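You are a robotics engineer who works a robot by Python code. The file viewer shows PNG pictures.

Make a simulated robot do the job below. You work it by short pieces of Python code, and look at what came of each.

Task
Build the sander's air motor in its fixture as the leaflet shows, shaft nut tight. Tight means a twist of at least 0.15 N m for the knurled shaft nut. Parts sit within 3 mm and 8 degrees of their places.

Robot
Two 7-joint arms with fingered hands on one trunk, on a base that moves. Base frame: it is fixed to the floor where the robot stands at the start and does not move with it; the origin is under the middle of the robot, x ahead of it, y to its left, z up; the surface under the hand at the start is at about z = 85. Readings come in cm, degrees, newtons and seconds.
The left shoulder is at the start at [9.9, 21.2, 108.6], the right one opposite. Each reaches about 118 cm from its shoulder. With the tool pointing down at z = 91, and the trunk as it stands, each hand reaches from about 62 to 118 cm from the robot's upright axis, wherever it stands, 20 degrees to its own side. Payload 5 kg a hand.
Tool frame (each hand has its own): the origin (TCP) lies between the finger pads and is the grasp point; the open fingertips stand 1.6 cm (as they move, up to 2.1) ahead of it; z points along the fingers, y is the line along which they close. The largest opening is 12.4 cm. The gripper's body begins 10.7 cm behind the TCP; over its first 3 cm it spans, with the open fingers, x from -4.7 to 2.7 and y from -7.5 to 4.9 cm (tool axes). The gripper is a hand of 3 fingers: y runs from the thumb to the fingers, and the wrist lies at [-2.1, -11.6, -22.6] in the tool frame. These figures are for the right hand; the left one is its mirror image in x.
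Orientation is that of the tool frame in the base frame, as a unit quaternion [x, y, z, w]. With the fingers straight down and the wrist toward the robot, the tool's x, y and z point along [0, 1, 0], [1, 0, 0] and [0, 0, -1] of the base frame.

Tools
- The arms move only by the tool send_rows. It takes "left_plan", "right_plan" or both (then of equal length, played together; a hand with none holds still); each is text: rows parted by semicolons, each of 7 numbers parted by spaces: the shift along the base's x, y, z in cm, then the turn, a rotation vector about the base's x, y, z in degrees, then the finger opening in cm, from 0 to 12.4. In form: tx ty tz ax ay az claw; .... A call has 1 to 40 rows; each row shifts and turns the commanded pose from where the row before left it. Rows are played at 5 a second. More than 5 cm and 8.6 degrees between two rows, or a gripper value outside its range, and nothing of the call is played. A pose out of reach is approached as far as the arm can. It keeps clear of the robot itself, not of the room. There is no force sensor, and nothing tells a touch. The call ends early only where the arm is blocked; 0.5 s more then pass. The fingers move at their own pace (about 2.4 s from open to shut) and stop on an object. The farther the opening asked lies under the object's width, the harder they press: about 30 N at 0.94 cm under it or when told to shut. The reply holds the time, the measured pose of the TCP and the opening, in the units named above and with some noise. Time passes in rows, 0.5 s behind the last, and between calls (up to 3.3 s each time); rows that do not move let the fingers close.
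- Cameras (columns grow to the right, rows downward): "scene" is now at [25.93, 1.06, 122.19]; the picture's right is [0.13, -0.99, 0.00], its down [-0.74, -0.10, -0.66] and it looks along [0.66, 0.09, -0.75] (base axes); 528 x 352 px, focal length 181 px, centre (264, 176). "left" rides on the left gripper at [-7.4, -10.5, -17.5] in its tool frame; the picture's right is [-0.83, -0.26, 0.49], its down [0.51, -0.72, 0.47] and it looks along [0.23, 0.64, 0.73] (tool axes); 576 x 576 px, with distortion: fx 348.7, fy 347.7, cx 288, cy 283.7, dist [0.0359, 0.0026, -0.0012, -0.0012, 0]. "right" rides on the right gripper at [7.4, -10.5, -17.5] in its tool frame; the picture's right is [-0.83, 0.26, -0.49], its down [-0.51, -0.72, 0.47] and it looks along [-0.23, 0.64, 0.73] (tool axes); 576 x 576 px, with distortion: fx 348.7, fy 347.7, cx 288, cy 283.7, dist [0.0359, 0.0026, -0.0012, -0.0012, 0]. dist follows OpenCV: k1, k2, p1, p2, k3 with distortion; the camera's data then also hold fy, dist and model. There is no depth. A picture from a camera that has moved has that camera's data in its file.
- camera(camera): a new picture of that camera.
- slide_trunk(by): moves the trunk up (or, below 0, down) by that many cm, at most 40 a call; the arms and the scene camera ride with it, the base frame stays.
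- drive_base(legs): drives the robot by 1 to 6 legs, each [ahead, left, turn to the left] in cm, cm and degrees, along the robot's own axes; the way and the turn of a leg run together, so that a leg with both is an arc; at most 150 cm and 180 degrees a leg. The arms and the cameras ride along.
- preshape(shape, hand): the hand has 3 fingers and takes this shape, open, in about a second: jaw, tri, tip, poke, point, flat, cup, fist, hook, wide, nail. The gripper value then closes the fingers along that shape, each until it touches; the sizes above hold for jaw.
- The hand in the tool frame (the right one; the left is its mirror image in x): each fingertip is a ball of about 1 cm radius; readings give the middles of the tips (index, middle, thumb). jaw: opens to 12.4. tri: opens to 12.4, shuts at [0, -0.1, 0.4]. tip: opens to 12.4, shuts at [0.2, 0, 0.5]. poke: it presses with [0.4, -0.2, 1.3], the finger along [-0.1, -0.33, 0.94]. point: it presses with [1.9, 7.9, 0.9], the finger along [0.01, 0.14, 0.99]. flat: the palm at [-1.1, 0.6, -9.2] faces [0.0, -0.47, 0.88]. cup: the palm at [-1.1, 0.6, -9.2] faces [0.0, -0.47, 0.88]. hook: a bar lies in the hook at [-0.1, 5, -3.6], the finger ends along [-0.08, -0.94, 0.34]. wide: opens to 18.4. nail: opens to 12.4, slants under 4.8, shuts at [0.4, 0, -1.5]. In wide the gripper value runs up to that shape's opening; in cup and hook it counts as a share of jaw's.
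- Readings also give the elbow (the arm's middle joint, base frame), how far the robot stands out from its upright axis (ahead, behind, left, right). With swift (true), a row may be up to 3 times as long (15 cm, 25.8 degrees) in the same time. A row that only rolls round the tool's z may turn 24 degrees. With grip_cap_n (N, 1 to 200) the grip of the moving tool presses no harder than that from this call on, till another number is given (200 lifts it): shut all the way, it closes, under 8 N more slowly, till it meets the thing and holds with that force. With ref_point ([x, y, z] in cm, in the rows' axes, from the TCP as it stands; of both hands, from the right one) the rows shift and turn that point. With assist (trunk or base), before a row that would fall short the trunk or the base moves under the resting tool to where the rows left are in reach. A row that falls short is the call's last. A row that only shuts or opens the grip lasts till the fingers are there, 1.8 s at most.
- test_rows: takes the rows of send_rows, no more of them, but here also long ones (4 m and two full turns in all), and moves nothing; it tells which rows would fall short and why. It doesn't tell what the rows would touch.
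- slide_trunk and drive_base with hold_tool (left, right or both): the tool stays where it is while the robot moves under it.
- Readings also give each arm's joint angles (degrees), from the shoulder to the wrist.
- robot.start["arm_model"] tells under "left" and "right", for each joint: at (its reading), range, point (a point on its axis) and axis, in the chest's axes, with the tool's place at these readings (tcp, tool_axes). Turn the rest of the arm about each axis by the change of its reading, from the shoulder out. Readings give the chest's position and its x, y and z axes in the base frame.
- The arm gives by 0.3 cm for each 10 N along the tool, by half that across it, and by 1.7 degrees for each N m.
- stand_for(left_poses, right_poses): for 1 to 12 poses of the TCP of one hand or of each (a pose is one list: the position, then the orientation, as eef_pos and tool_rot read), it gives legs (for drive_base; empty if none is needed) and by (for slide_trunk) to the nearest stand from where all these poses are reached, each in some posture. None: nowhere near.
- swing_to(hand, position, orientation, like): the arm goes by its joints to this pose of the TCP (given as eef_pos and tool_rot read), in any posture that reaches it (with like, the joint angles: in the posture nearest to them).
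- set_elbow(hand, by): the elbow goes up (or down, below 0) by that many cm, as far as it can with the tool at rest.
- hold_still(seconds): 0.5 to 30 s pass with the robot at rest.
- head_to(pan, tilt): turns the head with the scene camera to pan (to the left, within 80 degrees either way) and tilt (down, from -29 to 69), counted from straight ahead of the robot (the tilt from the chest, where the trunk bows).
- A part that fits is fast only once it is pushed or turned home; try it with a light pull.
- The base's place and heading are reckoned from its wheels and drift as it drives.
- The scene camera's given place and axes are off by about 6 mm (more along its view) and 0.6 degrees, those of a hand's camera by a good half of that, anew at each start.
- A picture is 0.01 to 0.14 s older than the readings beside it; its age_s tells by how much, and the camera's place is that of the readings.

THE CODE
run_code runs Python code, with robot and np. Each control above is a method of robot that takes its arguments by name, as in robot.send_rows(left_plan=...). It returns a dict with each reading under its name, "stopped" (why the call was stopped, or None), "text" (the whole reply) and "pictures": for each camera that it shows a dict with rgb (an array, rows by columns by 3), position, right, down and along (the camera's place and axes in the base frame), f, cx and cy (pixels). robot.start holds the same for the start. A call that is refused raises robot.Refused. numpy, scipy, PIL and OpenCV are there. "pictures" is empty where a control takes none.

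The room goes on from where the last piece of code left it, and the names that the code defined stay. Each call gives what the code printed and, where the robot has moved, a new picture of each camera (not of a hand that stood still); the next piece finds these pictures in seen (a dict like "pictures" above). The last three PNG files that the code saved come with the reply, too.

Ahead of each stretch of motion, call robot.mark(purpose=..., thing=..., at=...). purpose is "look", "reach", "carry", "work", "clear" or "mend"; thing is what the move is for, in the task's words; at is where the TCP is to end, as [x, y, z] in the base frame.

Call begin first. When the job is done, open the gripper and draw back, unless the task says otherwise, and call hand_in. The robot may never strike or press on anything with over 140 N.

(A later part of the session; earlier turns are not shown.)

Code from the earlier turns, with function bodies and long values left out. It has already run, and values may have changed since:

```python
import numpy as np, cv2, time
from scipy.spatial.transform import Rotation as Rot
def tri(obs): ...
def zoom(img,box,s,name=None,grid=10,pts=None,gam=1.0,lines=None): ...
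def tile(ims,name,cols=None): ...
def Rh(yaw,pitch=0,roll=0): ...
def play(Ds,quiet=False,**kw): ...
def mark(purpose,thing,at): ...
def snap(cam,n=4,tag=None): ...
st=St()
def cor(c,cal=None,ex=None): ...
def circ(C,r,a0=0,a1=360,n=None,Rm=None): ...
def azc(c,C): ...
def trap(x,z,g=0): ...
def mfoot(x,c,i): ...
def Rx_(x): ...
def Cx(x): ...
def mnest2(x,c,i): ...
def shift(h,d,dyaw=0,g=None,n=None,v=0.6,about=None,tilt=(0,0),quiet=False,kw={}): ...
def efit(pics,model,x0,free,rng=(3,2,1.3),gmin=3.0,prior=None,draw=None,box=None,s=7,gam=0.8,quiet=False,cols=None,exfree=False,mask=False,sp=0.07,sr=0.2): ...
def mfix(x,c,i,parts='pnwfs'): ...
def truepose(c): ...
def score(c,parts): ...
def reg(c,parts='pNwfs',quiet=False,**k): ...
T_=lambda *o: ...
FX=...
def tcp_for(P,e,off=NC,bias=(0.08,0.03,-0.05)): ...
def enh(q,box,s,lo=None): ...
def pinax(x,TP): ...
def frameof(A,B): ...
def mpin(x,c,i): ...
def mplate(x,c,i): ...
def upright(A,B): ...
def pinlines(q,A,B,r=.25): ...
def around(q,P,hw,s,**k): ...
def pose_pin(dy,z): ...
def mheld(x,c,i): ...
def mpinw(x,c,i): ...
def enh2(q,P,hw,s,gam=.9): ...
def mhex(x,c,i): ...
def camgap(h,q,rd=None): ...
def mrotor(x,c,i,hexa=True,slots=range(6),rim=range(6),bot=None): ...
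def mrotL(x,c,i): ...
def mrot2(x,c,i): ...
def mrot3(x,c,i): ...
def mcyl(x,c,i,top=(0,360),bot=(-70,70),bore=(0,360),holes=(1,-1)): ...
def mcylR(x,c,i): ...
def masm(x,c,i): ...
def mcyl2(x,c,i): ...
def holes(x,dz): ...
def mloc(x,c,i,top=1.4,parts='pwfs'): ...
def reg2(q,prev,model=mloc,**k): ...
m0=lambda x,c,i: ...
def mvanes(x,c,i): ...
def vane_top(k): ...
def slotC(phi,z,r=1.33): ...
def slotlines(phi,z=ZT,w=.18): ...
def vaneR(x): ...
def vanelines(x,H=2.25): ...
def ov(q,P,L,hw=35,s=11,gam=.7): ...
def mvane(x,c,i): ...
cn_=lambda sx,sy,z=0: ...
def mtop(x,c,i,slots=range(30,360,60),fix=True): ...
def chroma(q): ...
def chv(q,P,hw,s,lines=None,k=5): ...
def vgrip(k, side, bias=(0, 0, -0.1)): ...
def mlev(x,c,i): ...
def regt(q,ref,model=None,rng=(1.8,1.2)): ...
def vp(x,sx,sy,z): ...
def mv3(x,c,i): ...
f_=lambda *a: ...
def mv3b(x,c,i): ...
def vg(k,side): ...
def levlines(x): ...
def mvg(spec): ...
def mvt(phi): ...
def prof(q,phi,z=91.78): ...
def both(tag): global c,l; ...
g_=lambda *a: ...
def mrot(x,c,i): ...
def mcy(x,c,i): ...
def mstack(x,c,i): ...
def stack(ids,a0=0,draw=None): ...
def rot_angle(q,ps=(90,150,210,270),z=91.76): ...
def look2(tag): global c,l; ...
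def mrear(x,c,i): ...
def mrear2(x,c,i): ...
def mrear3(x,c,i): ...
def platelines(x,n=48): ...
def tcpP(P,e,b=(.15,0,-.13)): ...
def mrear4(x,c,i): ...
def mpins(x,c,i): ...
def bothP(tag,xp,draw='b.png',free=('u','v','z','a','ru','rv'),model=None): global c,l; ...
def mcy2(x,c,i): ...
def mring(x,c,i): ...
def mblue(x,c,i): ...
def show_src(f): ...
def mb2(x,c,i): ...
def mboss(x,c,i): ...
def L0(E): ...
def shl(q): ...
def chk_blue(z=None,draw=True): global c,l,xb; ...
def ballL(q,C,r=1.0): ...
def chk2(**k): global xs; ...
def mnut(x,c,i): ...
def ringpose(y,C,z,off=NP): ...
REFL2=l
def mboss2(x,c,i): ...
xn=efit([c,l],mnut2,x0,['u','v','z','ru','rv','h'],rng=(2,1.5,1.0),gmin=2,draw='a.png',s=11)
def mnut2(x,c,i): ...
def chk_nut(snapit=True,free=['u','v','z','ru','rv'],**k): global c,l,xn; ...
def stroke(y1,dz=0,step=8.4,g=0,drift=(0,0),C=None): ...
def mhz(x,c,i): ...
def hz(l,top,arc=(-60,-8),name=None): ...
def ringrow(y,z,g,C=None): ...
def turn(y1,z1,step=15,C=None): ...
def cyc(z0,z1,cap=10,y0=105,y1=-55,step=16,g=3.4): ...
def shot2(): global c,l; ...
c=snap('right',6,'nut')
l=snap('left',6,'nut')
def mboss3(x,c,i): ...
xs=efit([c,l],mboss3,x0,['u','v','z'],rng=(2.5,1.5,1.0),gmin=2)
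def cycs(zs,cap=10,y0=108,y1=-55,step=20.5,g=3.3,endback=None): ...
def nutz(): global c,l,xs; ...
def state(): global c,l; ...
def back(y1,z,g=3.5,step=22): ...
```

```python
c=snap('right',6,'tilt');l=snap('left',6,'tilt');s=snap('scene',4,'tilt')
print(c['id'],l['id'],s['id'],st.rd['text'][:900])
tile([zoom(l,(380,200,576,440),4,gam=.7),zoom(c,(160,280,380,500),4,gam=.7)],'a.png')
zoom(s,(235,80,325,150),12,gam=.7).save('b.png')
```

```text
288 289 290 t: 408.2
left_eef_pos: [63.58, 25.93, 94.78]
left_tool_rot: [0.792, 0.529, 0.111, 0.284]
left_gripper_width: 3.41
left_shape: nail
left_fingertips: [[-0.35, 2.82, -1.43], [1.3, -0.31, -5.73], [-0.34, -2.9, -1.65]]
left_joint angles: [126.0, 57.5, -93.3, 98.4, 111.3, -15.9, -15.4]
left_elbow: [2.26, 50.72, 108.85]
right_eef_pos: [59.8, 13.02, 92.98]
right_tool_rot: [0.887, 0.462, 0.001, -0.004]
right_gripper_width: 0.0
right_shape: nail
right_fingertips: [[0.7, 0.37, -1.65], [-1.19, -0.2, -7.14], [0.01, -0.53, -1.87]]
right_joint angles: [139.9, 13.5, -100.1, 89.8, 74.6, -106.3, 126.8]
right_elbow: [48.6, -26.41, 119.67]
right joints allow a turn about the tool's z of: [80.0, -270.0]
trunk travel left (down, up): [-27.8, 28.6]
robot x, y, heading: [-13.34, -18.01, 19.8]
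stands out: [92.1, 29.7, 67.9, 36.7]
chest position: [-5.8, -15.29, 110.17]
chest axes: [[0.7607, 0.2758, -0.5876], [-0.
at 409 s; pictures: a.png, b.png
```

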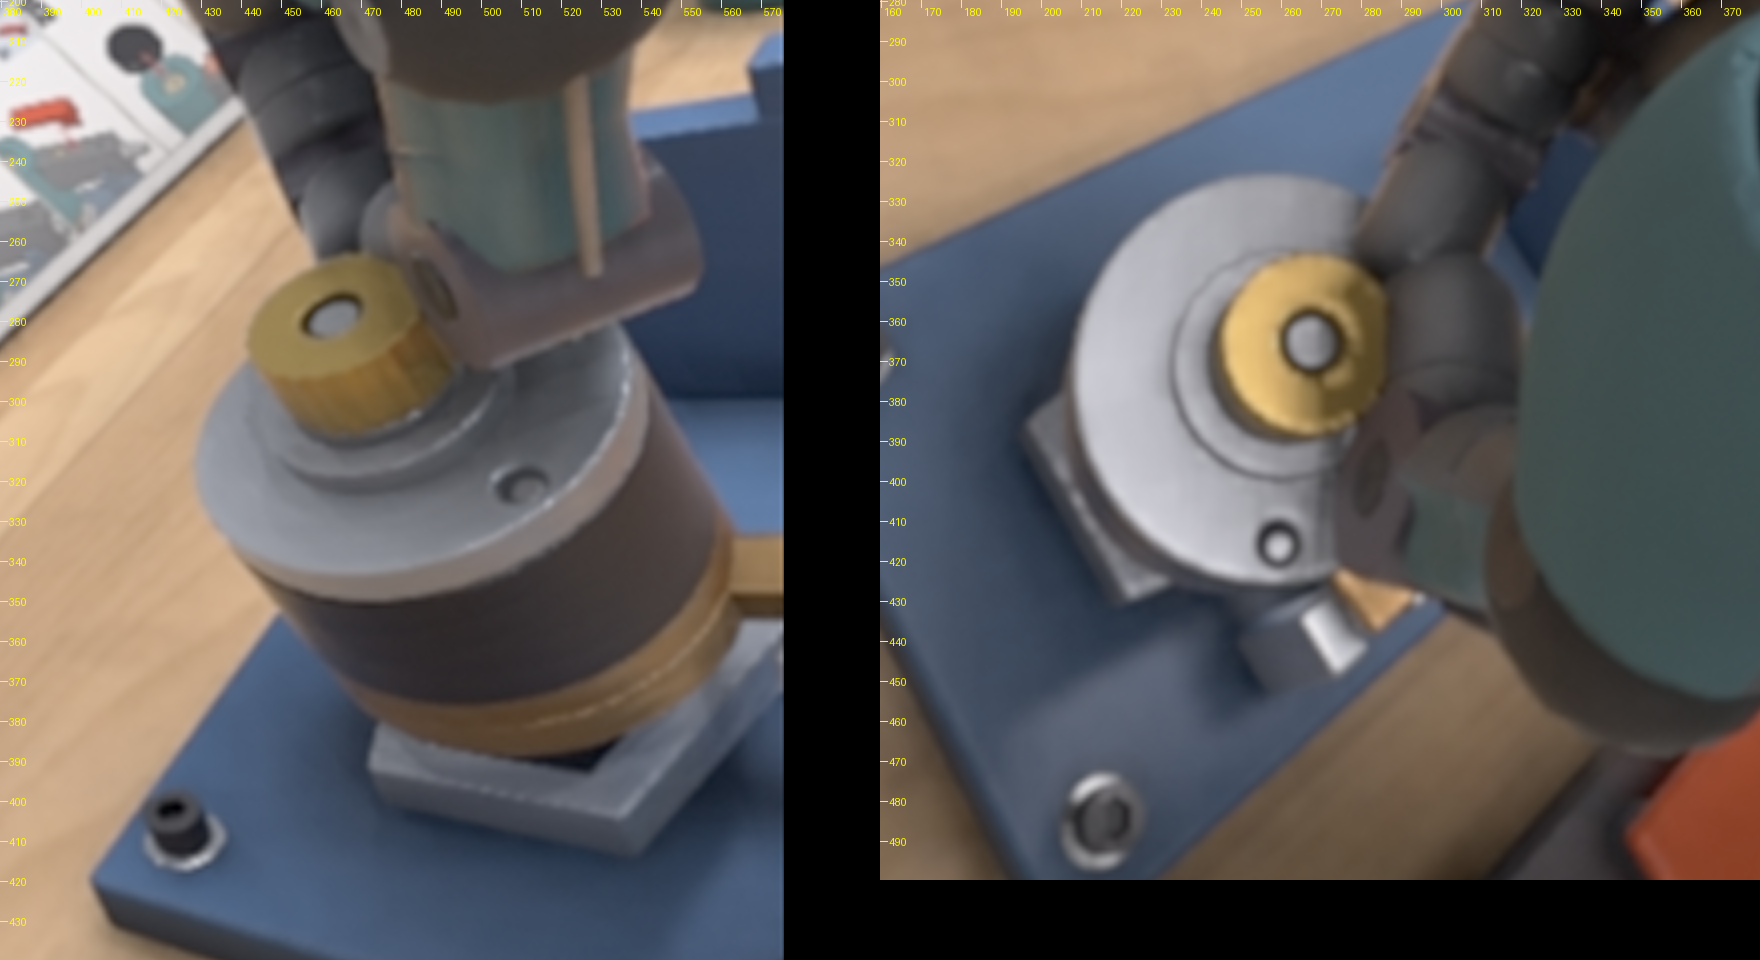

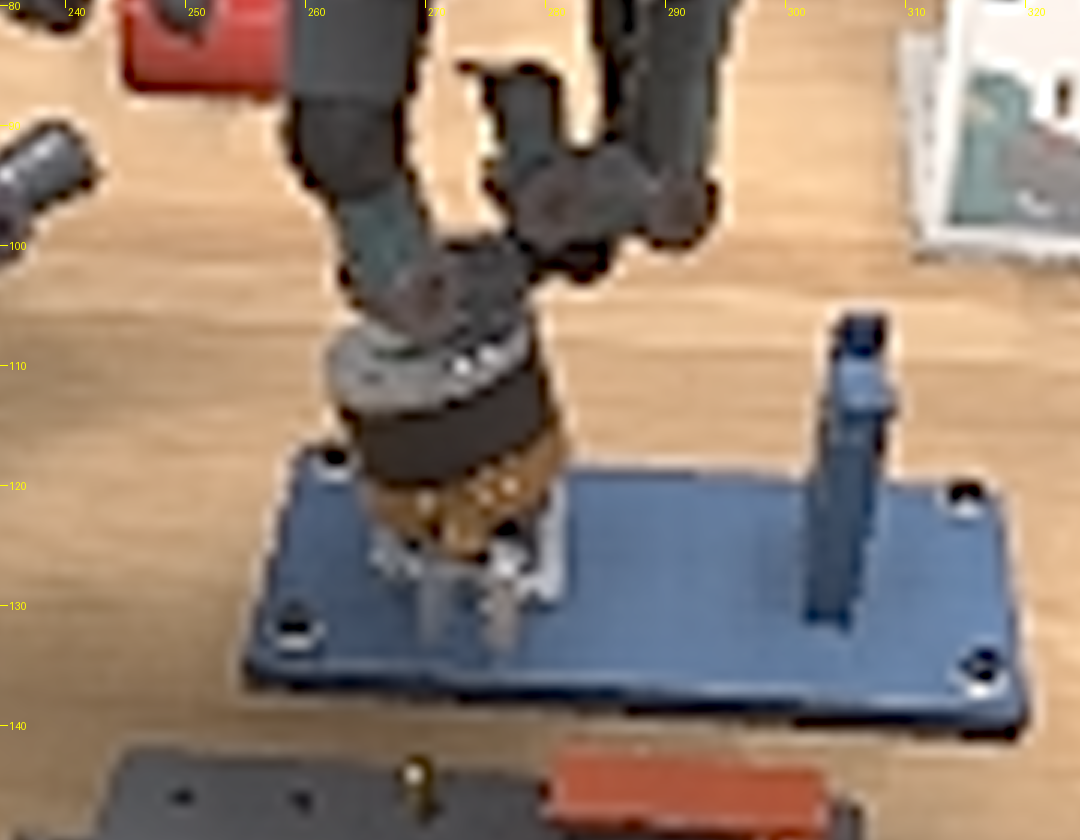

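```python
m_fix=lambda x,c,i: mfix(FX,c,i,'pwfs')
regt(l,REFL2,m_fix)
reg(c,'pwfs')
print(tri([(cor(c),(267.5,365.3)),(cor(l),(463,278.7))]))
print(tri([(cor(c),(259.3,416)),(cor(l),(510.5,321))]))
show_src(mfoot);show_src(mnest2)
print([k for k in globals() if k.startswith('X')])
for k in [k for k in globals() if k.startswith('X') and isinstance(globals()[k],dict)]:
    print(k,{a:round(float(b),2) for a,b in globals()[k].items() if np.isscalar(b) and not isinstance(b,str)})
```

```text
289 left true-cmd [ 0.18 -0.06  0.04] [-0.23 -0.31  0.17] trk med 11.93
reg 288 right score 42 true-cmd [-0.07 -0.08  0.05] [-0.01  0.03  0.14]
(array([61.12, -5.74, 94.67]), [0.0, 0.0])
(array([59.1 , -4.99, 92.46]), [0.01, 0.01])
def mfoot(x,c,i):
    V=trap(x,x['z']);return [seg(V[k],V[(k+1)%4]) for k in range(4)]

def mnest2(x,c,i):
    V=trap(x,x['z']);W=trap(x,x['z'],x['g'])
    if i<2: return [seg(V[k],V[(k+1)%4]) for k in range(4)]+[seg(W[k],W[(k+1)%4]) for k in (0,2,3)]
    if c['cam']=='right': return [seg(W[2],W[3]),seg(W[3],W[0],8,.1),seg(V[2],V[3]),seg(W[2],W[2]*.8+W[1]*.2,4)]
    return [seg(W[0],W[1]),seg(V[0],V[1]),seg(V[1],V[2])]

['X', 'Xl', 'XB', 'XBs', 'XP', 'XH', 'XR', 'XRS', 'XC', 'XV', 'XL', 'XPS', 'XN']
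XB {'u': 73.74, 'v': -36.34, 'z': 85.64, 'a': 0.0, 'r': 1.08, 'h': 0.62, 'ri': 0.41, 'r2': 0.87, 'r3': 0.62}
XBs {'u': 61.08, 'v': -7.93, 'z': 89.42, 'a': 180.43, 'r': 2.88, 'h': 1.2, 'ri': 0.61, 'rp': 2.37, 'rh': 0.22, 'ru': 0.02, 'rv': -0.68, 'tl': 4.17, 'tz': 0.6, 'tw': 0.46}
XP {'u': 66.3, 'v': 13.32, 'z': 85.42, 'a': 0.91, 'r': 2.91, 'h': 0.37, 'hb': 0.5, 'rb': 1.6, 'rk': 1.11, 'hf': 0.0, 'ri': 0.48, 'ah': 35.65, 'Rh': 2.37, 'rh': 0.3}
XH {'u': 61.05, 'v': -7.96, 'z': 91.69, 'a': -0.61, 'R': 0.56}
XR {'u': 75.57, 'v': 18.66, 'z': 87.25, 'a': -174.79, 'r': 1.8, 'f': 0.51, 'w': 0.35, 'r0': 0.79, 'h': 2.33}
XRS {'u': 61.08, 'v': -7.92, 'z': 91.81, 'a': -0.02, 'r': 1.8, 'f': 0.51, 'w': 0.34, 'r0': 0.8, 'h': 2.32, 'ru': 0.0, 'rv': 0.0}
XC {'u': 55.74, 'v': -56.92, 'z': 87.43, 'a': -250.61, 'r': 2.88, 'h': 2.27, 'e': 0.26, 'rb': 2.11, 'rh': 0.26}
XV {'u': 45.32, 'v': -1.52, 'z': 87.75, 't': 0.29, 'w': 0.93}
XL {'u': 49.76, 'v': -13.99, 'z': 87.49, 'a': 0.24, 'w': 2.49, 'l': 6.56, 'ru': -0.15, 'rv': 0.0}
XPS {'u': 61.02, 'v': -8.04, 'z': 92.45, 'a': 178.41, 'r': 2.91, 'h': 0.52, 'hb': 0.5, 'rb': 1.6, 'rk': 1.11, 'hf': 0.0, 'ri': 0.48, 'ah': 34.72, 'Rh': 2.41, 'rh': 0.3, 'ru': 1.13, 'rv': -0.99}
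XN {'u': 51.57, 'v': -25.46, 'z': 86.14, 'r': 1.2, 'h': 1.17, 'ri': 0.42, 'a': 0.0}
at 409 s; pictures: none, as the robot has not moved
```

```python
def mmot(x,c,i):
    # C = rear plate top centre
    C=Cx(x);Rm=Rx_(x);n=Rm[:,2];az=x['az'][i]-x['a'];E=[]
    A=x['arcs'][i]
    for (r,dz,a0,a1) in A: E.append(circ(C+n*dz,r,az+a0,az+a1,max(6,int((a1-a0)/8)),Rm))
    for k in x['holes'][i]: E.append(circ(C+Rm@np.array([2.41*np.cos(np.radians(k)),2.41*np.sin(np.radians(k)),0]),.295,n=10,Rm=Rm))
    return E
Cm=np.array([61.12,-5.74,94.67]);
n0=np.array([0.0,np.sin(np.radians(15)),np.cos(np.radians(15))])
C0=Cm-n0*1.85
x0=dict(u=C0[0],v=C0[1],z=C0[2],ru=-15,rv=0,a=178.4,az=[azc(cor(c),C0),azc(cor(l),C0)],
        arcs=[[(2.9,0,-130,40),(1.6,.5,-90,40),(1.18,1.95,-130,60)],[(2.9,0,-110,90),(2.9,-.52,-75,75),(1.6,.5,-80,70),(1.18,1.95,-180,90),(2.885,-4.22,-75,70),(2.88,-4.22,-75,70)]],holes=[[-34.7],[-34.7]])
tile([ov(q,C0-[0,0,1],L0(mmot(x0,cor(q),i)),hw=100,s=4.4) for i,q in enumerate((c,l))],'a.png')
```

```text
at 409 s; pictures: a.png
```

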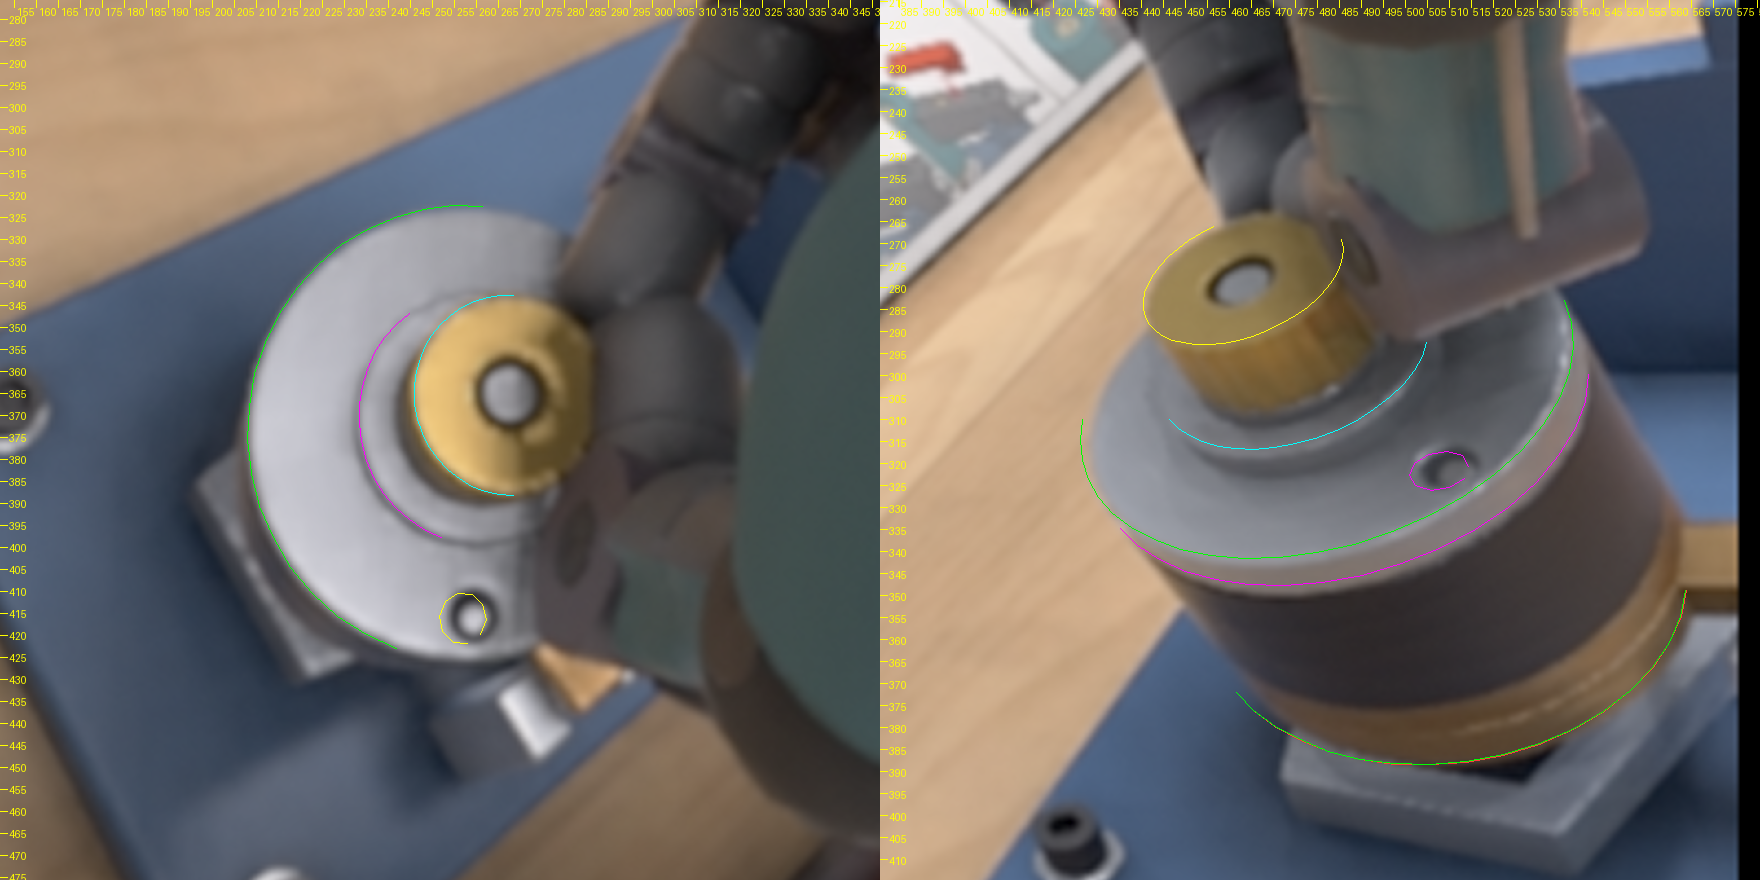

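```python
xm=efit([c,l],mmot,x0,['u','v','z','ru','rv','a'],rng=(3,2,1.2),gmin=2)
Cq=Cx(xm);Rq=Rx_(xm);n=Rq[:,2]
print('axis',n,np.degrees(np.arccos(n[2])),np.degrees(np.arctan2(n[1],n[0])))
for dz,nm in ((1.95,'nut top'),(-4.22,'brass bottom'),(-(92.44-86.08),'foot bottom')):
    print(nm,Cq+n*dz)
print('tab end',Cq+Rq@np.array([4.17,0,-4.22]),Cq+Rq@np.array([4.17,0,-3.62]))
tp,tR=truepose(c)
for t in c['tips']: print('tip',tp+tR@t)
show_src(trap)
print(trap(FX,86.9),trap(FX,86.9,FX['g']))
```

```text
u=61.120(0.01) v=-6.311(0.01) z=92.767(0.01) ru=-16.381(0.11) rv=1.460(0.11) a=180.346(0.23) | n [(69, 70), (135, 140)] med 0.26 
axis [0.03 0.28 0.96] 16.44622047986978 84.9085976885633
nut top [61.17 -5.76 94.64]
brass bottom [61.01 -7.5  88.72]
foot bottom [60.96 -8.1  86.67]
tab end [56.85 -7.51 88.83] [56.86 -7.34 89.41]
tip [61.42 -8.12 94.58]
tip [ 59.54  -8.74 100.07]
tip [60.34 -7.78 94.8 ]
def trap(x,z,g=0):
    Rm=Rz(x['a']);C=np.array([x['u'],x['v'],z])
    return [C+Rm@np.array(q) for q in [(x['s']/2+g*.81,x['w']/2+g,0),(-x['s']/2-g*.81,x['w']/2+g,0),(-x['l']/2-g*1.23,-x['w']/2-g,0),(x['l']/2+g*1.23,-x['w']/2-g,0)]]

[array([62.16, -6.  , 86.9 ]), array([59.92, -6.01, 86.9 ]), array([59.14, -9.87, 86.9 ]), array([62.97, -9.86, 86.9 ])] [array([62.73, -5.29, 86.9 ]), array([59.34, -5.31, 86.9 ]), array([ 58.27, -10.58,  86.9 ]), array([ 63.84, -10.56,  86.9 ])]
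at 409 s; pictures: none, as the robot has not moved
```

```python
mark('mend','air motor',st.p['right']+[-.25,-2.8,0])
shift('right',(-0.09,-1.0,0),n=5)
def motpose(x0=None,**k):
    global c,l,xm
    c=snap('right',4,'tilt');l=snap('left',4,'tilt')
    regt(l,REFL2,m_fix);reg(c,'pwfs')
    tile([zoom(l,(390,200,576,430),4,gam=.7),zoom(c,(150,250,380,480),4,gam=.7)],'a.png')
motpose()
```

```text
t 410.2 chest [-5.86, -15.48, 109.98]
right cmd [60.61 -9.13 92.88] [-55.   0.   0.] g0.00 | dp [-0.06 -0.01 -0.1 ] dr [0.11 0.01 0.03] w 0.0 q [145.3, 13.3, -106.8, 90.7, 79.9, -101.2, 127.7] tips [[0.74, 0.39, -1.51], [-1.19, -0.33, -6.65], [0.01, -0.64, -1.81]]
292 left true-cmd [ 0.19 -0.05  0.02] [-0.2  -0.37  0.13] trk med 5.11
reg 291 right score 48 true-cmd [-0.05 -0.03 -0.12] [0.01 0.08 0.02]
at 411 s; pictures: scene, right, a.png
```

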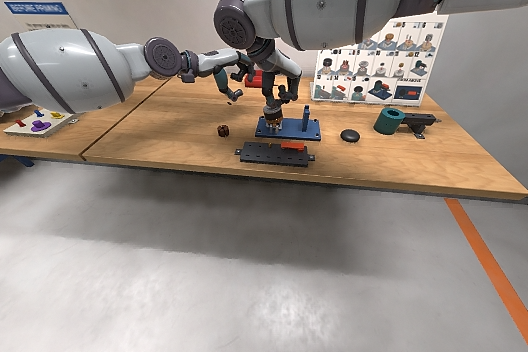

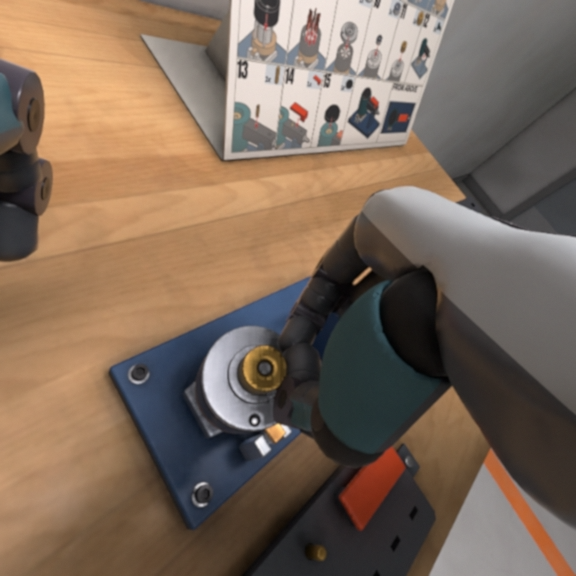

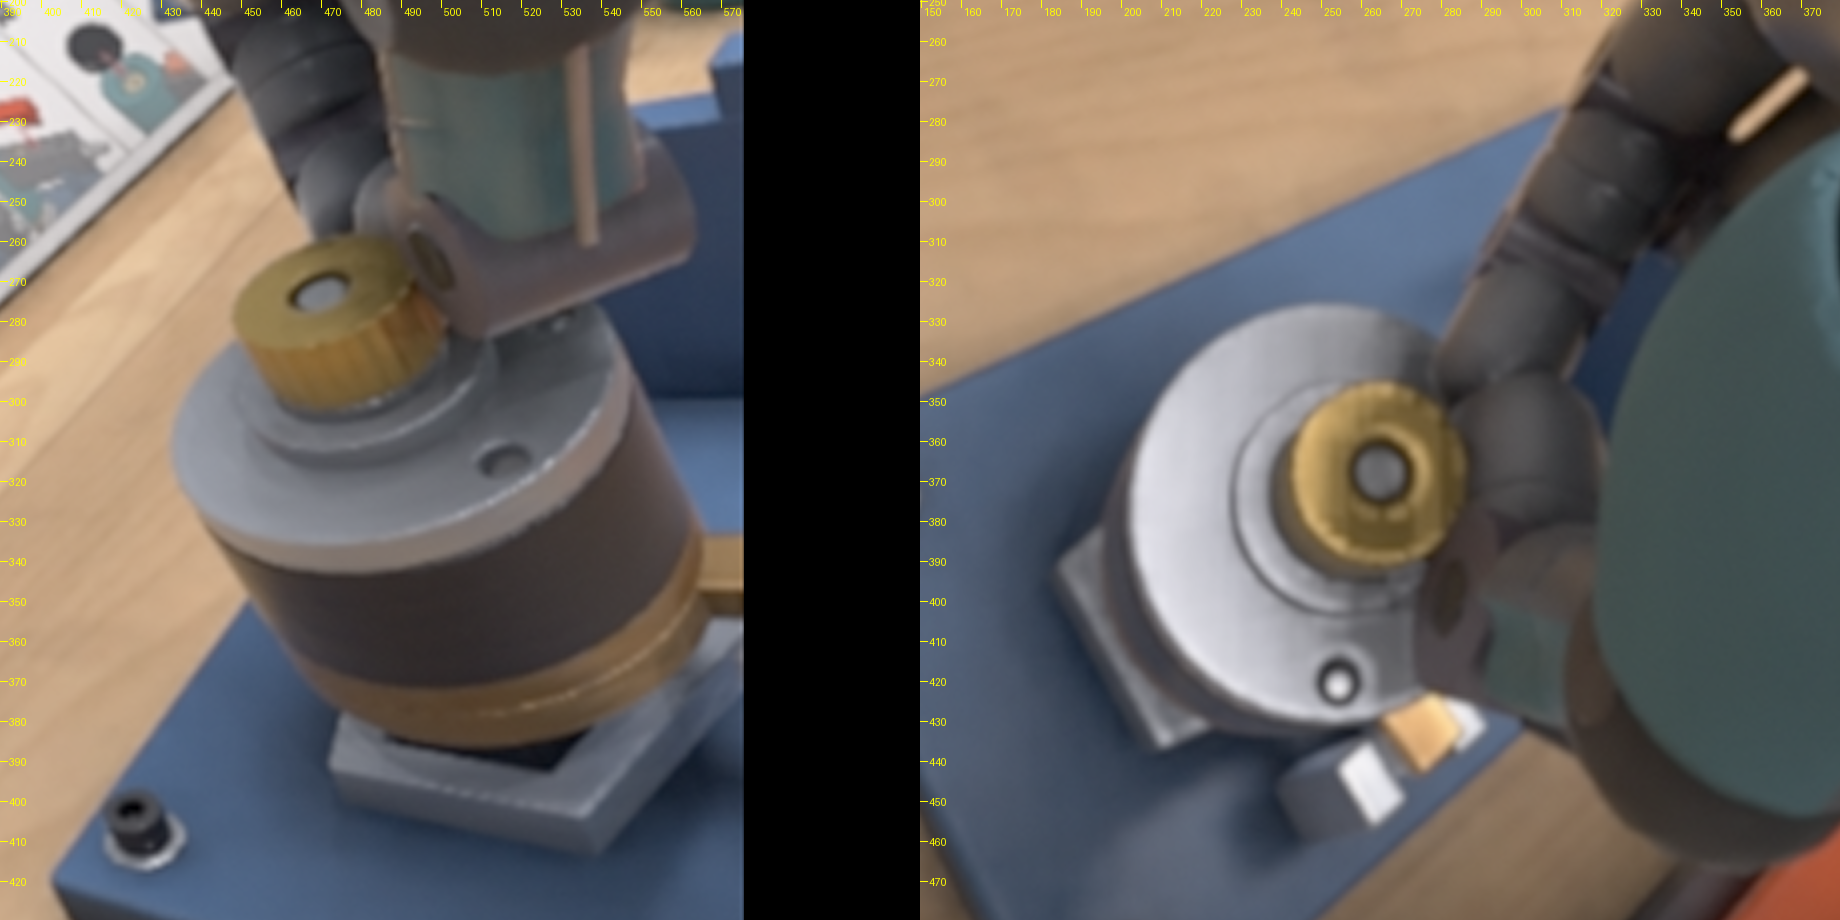

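```python
def tabL(x):
    Cq=Cx(x);Rq=Rx_(x)
    top=[Cq+Rq@np.array(p) for p in [(2.85,.46,-3.62),(4.17,.46,-3.62),(4.17,-.46,-3.62),(2.85,-.46,-3.62)]]
    bot=[Cq+Rq@np.array(p) for p in [(2.85,-.46,-4.22),(4.17,-.46,-4.22),(4.17,-.46,-3.62)]]
    return [np.array(top),np.array(bot)]
def postL():
    out=[]
    for sg in (1,-1):
        out.append(np.array([[FX['u']+a,FX['v']+sg*FX['fv']+b,FX['zf']] for a,b in [(FX['fu0'],-.38),(FX['fu1'],-.38),(FX['fu1'],.38),(FX['fu0'],.38),(FX['fu0'],-.38)]]))
    return out
def motfit(top,ang):
    global xm
    n0=np.array([0,np.sin(np.radians(ang)),np.cos(np.radians(ang))]);C0=np.array(top)-n0*1.88
    x0=dict(xm);x0.update(u=C0[0],v=C0[1],z=C0[2],ru=-ang,az=[azc(cor(c),C0),azc(cor(l),C0)])
    xm=efit([c,l],mmot,x0,['u','v','z','ru','rv','a'],rng=(4,2.5,1.2),gmin=2)
    Cq=Cx(xm);Rq=Rx_(xm);n=Rq[:,2]
    print('tilt',np.degrees(np.arccos(n[2])),np.degrees(np.arctan2(n[1],n[0])),'foot',Cq-n*6.36,'tab',Cq+Rq@np.array([4.17,0,-4.22]))
    tile([ov(c,(58,-7.5,89),L0(mmot(xm,cor(c),0))+tabL(xm)+postL(),hw=60,s=7),ov(l,(60,-7.5,90),L0(mmot(xm,cor(l),1))+tabL(xm)+postL(),hw=85,s=5)],'a.png')
T=tri([(cor(c),(265,367.5)),(cor(l),(470,273))]);print(T)
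motfit(T[0],11)
```

```text
(array([61.02, -6.4 , 94.63]), [0.01, 0.01])
u=61.043(0.00) v=-6.793(0.01) z=92.718(0.01) ru=-11.944(0.12) rv=0.251(0.10) a=181.409(0.23) | n [(70, 70), (134, 140)] med 0.28 
tilt 11.946453064186784 88.79453367495583 foot [61.02 -8.11 86.5 ] tab [56.86 -7.76 88.63]
at 411 s; pictures: a.png
```

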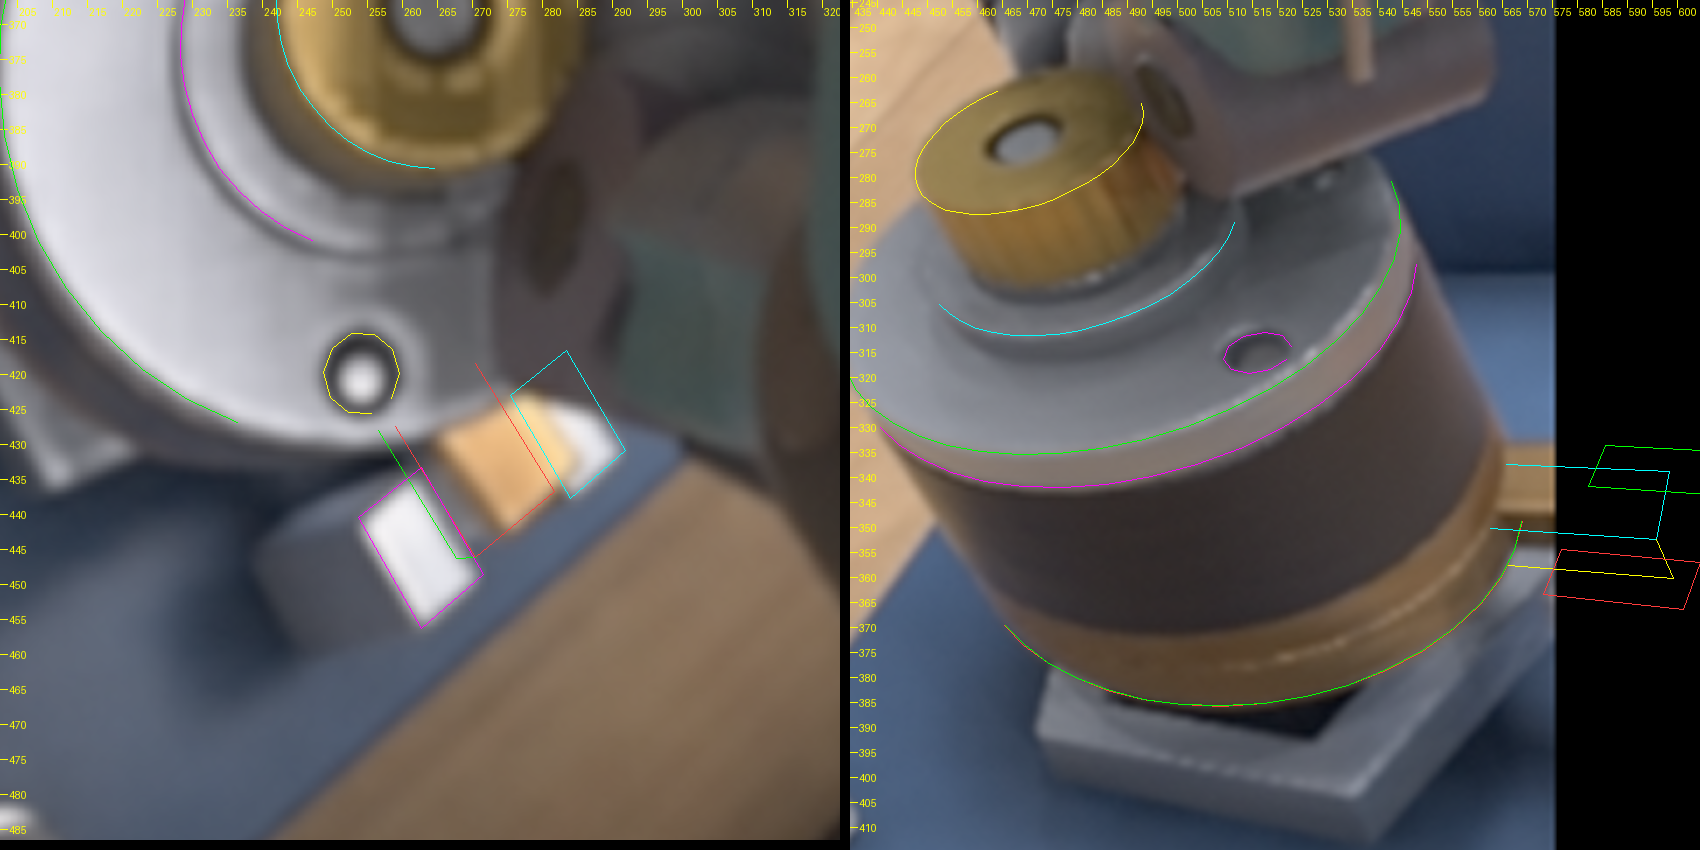

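```python
shift('right',(-0.05,-0.7,0),n=4)
motpose()
```

```text
t 414.3 chest [-5.85, -15.48, 109.98]
right cmd [60.56 -9.83 92.88] [-55.   0.   0.] g0.00 | dp [-0.07 -0.1  -0.22] dr [0.   0.   0.03] w 0.0 q [145.2, 14.1, -106.8, 91.4, 79.6, -101.2, 127.6] tips [[0.74, 0.39, -1.51], [-1.22, -0.36, -6.64], [0.12, -0.62, -1.75]]
294 left true-cmd [ 0.26 -0.09 -0.05] [-0.13 -0.31  0.06] trk med 1.21
reg 293 right score 45 true-cmd [-0.02 -0.08 -0.31] [ 0.04  0.1  -0.03]
at 415 s; pictures: scene, right, a.png
```

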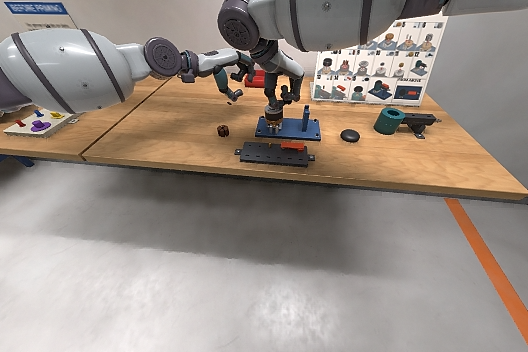

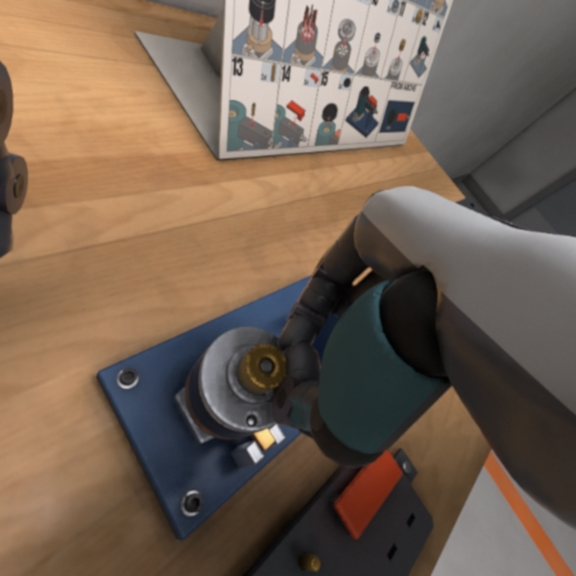

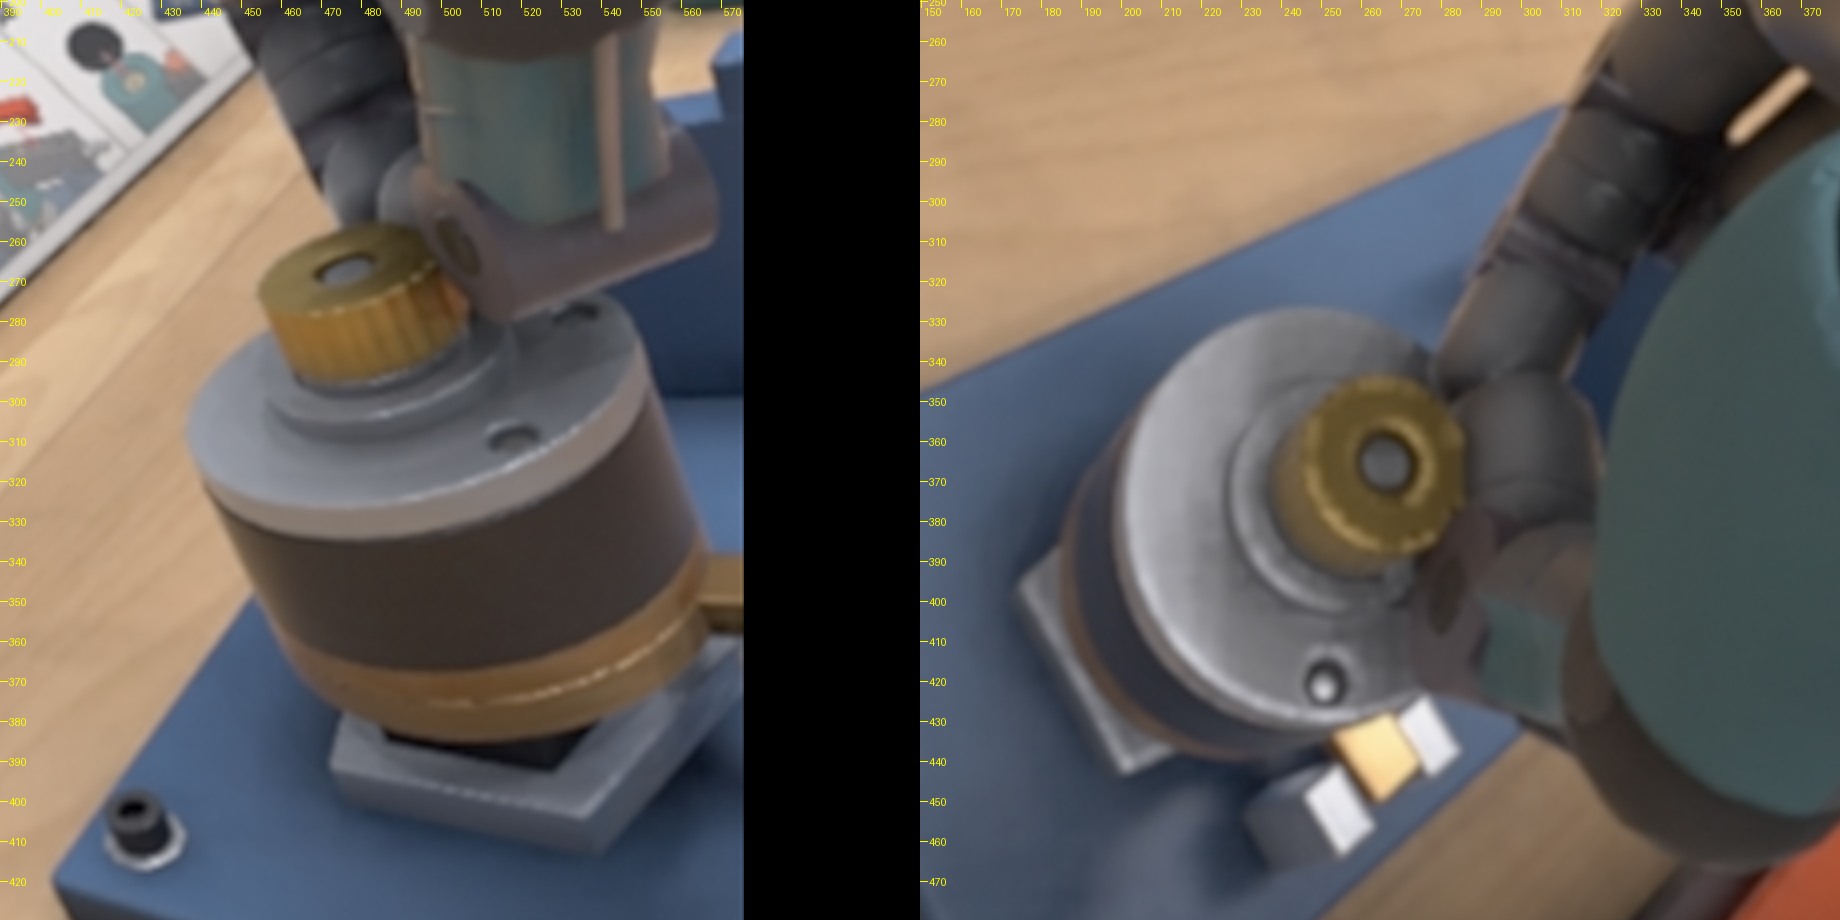

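```python
shift('right',(-0.1,-1.3,0.2),n=6)
motpose()
regt(l,REFL2,mcy2);reg(c,'pNwfs')
```

```text
t 418.9 chest [-5.92, -15.46, 110.46]
right cmd [ 60.46 -11.13  93.08] [-55.   0.   0.] g0.00 | dp [-0.13  0.05 -0.16] dr [0.   0.   0.03] w 0.0 q [144.9, 15.4, -107.2, 92.4, 79.1, -100.8, 127.4] tips [[0.74, 0.39, -1.51], [-1.22, -0.36, -6.64], [0.12, -0.62, -1.75]]
296 left true-cmd [ 0.25 -0.08 -0.02] [-0.31 -0.25  0.18] trk med 1.35
reg 295 right score 48 true-cmd [ 0.01  0.02 -0.24] [-0.   -0.07 -0.06]
296 left true-cmd [ 0.16 -0.03  0.07] [-0.23 -0.27  0.28] trk med 0.87
reg 295 right score 60 true-cmd [ 0.01  0.02 -0.23] [-0.02 -0.08 -0.06]
at 420 s; pictures: scene, right, a.png
```

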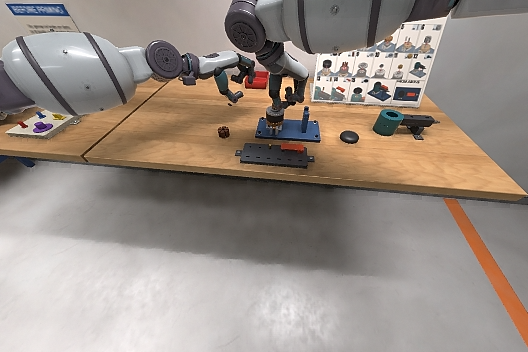

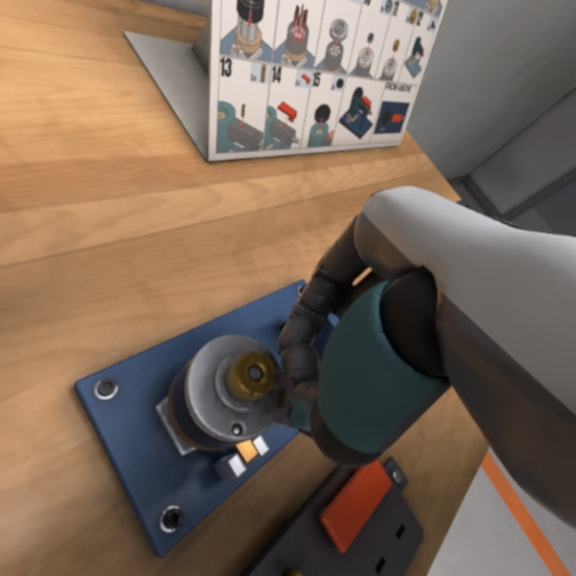

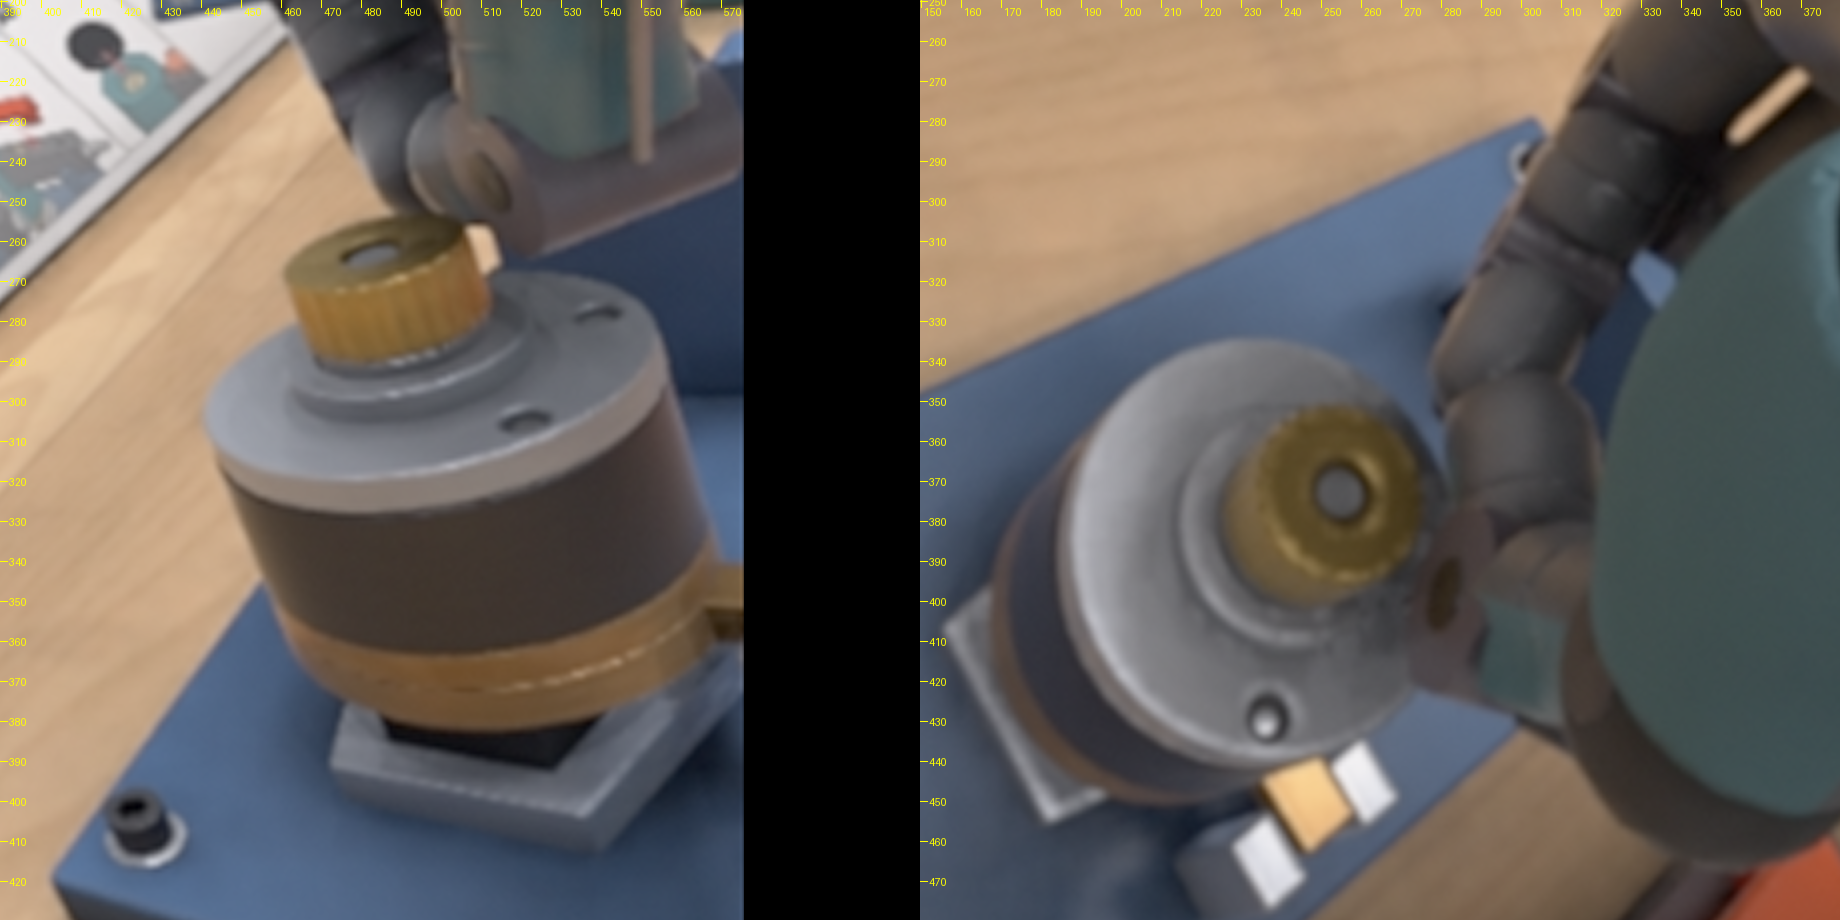

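```python
motfit((61.02,-7.97,94.4),0.5)
for q in st.pics:
    if q['cam']=='right' and 'tips' in q and q['id']<135:
        t=q['tips']
        if t[1,2]>-2: print(q['id'],q['tag'],np.round(t,2).tolist())
```

```text
u=60.967(0.01) v=-7.789(0.01) z=92.526(0.01) ru=1.815(0.14) rv=1.320(0.13) a=182.012(0.34) | n [(68, 70), (124, 140)] med 0.32 
tilt 2.2441255123431483 -53.96513386575759 foot [60.82 -7.59 86.17] tab [56.7 -7.8 88.4]
0 s0 [[1.19, 7.16, 0.39], [-1.22, 7.21, 0.46], [0.06, -7.19, 0.22]]
2 s1 [[1.17, 4.68, 0.48], [-1.26, 4.86, 0.49], [-0.03, -4.77, 0.44]]
4 s2 [[1.2, 2.95, 0.45], [-1.2, 3.06, 0.52], [0.03, -3.06, 0.29]]
19 red1 [[1.25, 7.04, 0.48], [-1.29, 6.33, 0.62], [0.04, -7.21, 0.23]]
21 red2 [[1.2, 3.23, 0.51], [-1.31, 3.08, 0.5], [0.05, -3.3, 0.39]]
22 red gripped [[1.25, 1.97, 0.54], [-1.33, 2.19, 0.44], [-0.01, -2.61, 0.43]]
23 red lifted [[1.26, 0.54, 0.51], [-1.26, 0.62, 0.51], [0.04, -0.99, 0.36]]
101 cyl hover [[1.2, 4.68, 0.53], [-1.2, 4.71, 0.53], [0.04, -4.78, 0.39]]
103 cyl lifted [[1.35, 3.35, 0.54], [-1.15, 3.34, 0.5], [0.03, -3.62, 0.43]]
104 cyl over [[1.35, 3.35, 0.54], [-1.3, 3.39, 0.49], [0.03, -3.62, 0.43]]
106 cyl pins [[1.35, 3.35, 0.54], [-1.3, 3.39, 0.49], [0.03, -3.62, 0.43]]
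108 cyl pins2 [[1.35, 3.35, 0.54], [-1.3, 3.39, 0.49], [0.03, -3.62, 0.43]]
110 cyl pins3 [[1.35, 3.35, 0.54], [-1.3, 3.39, 0.49], [0.03, -3.62, 0.43]]
112 cyl down [[1.15, 3.42, 0.51], [-1.12, 3.37, 0.53], [-0.14, -3.68, 0.35]]
at 420 s; pictures: a.png
```

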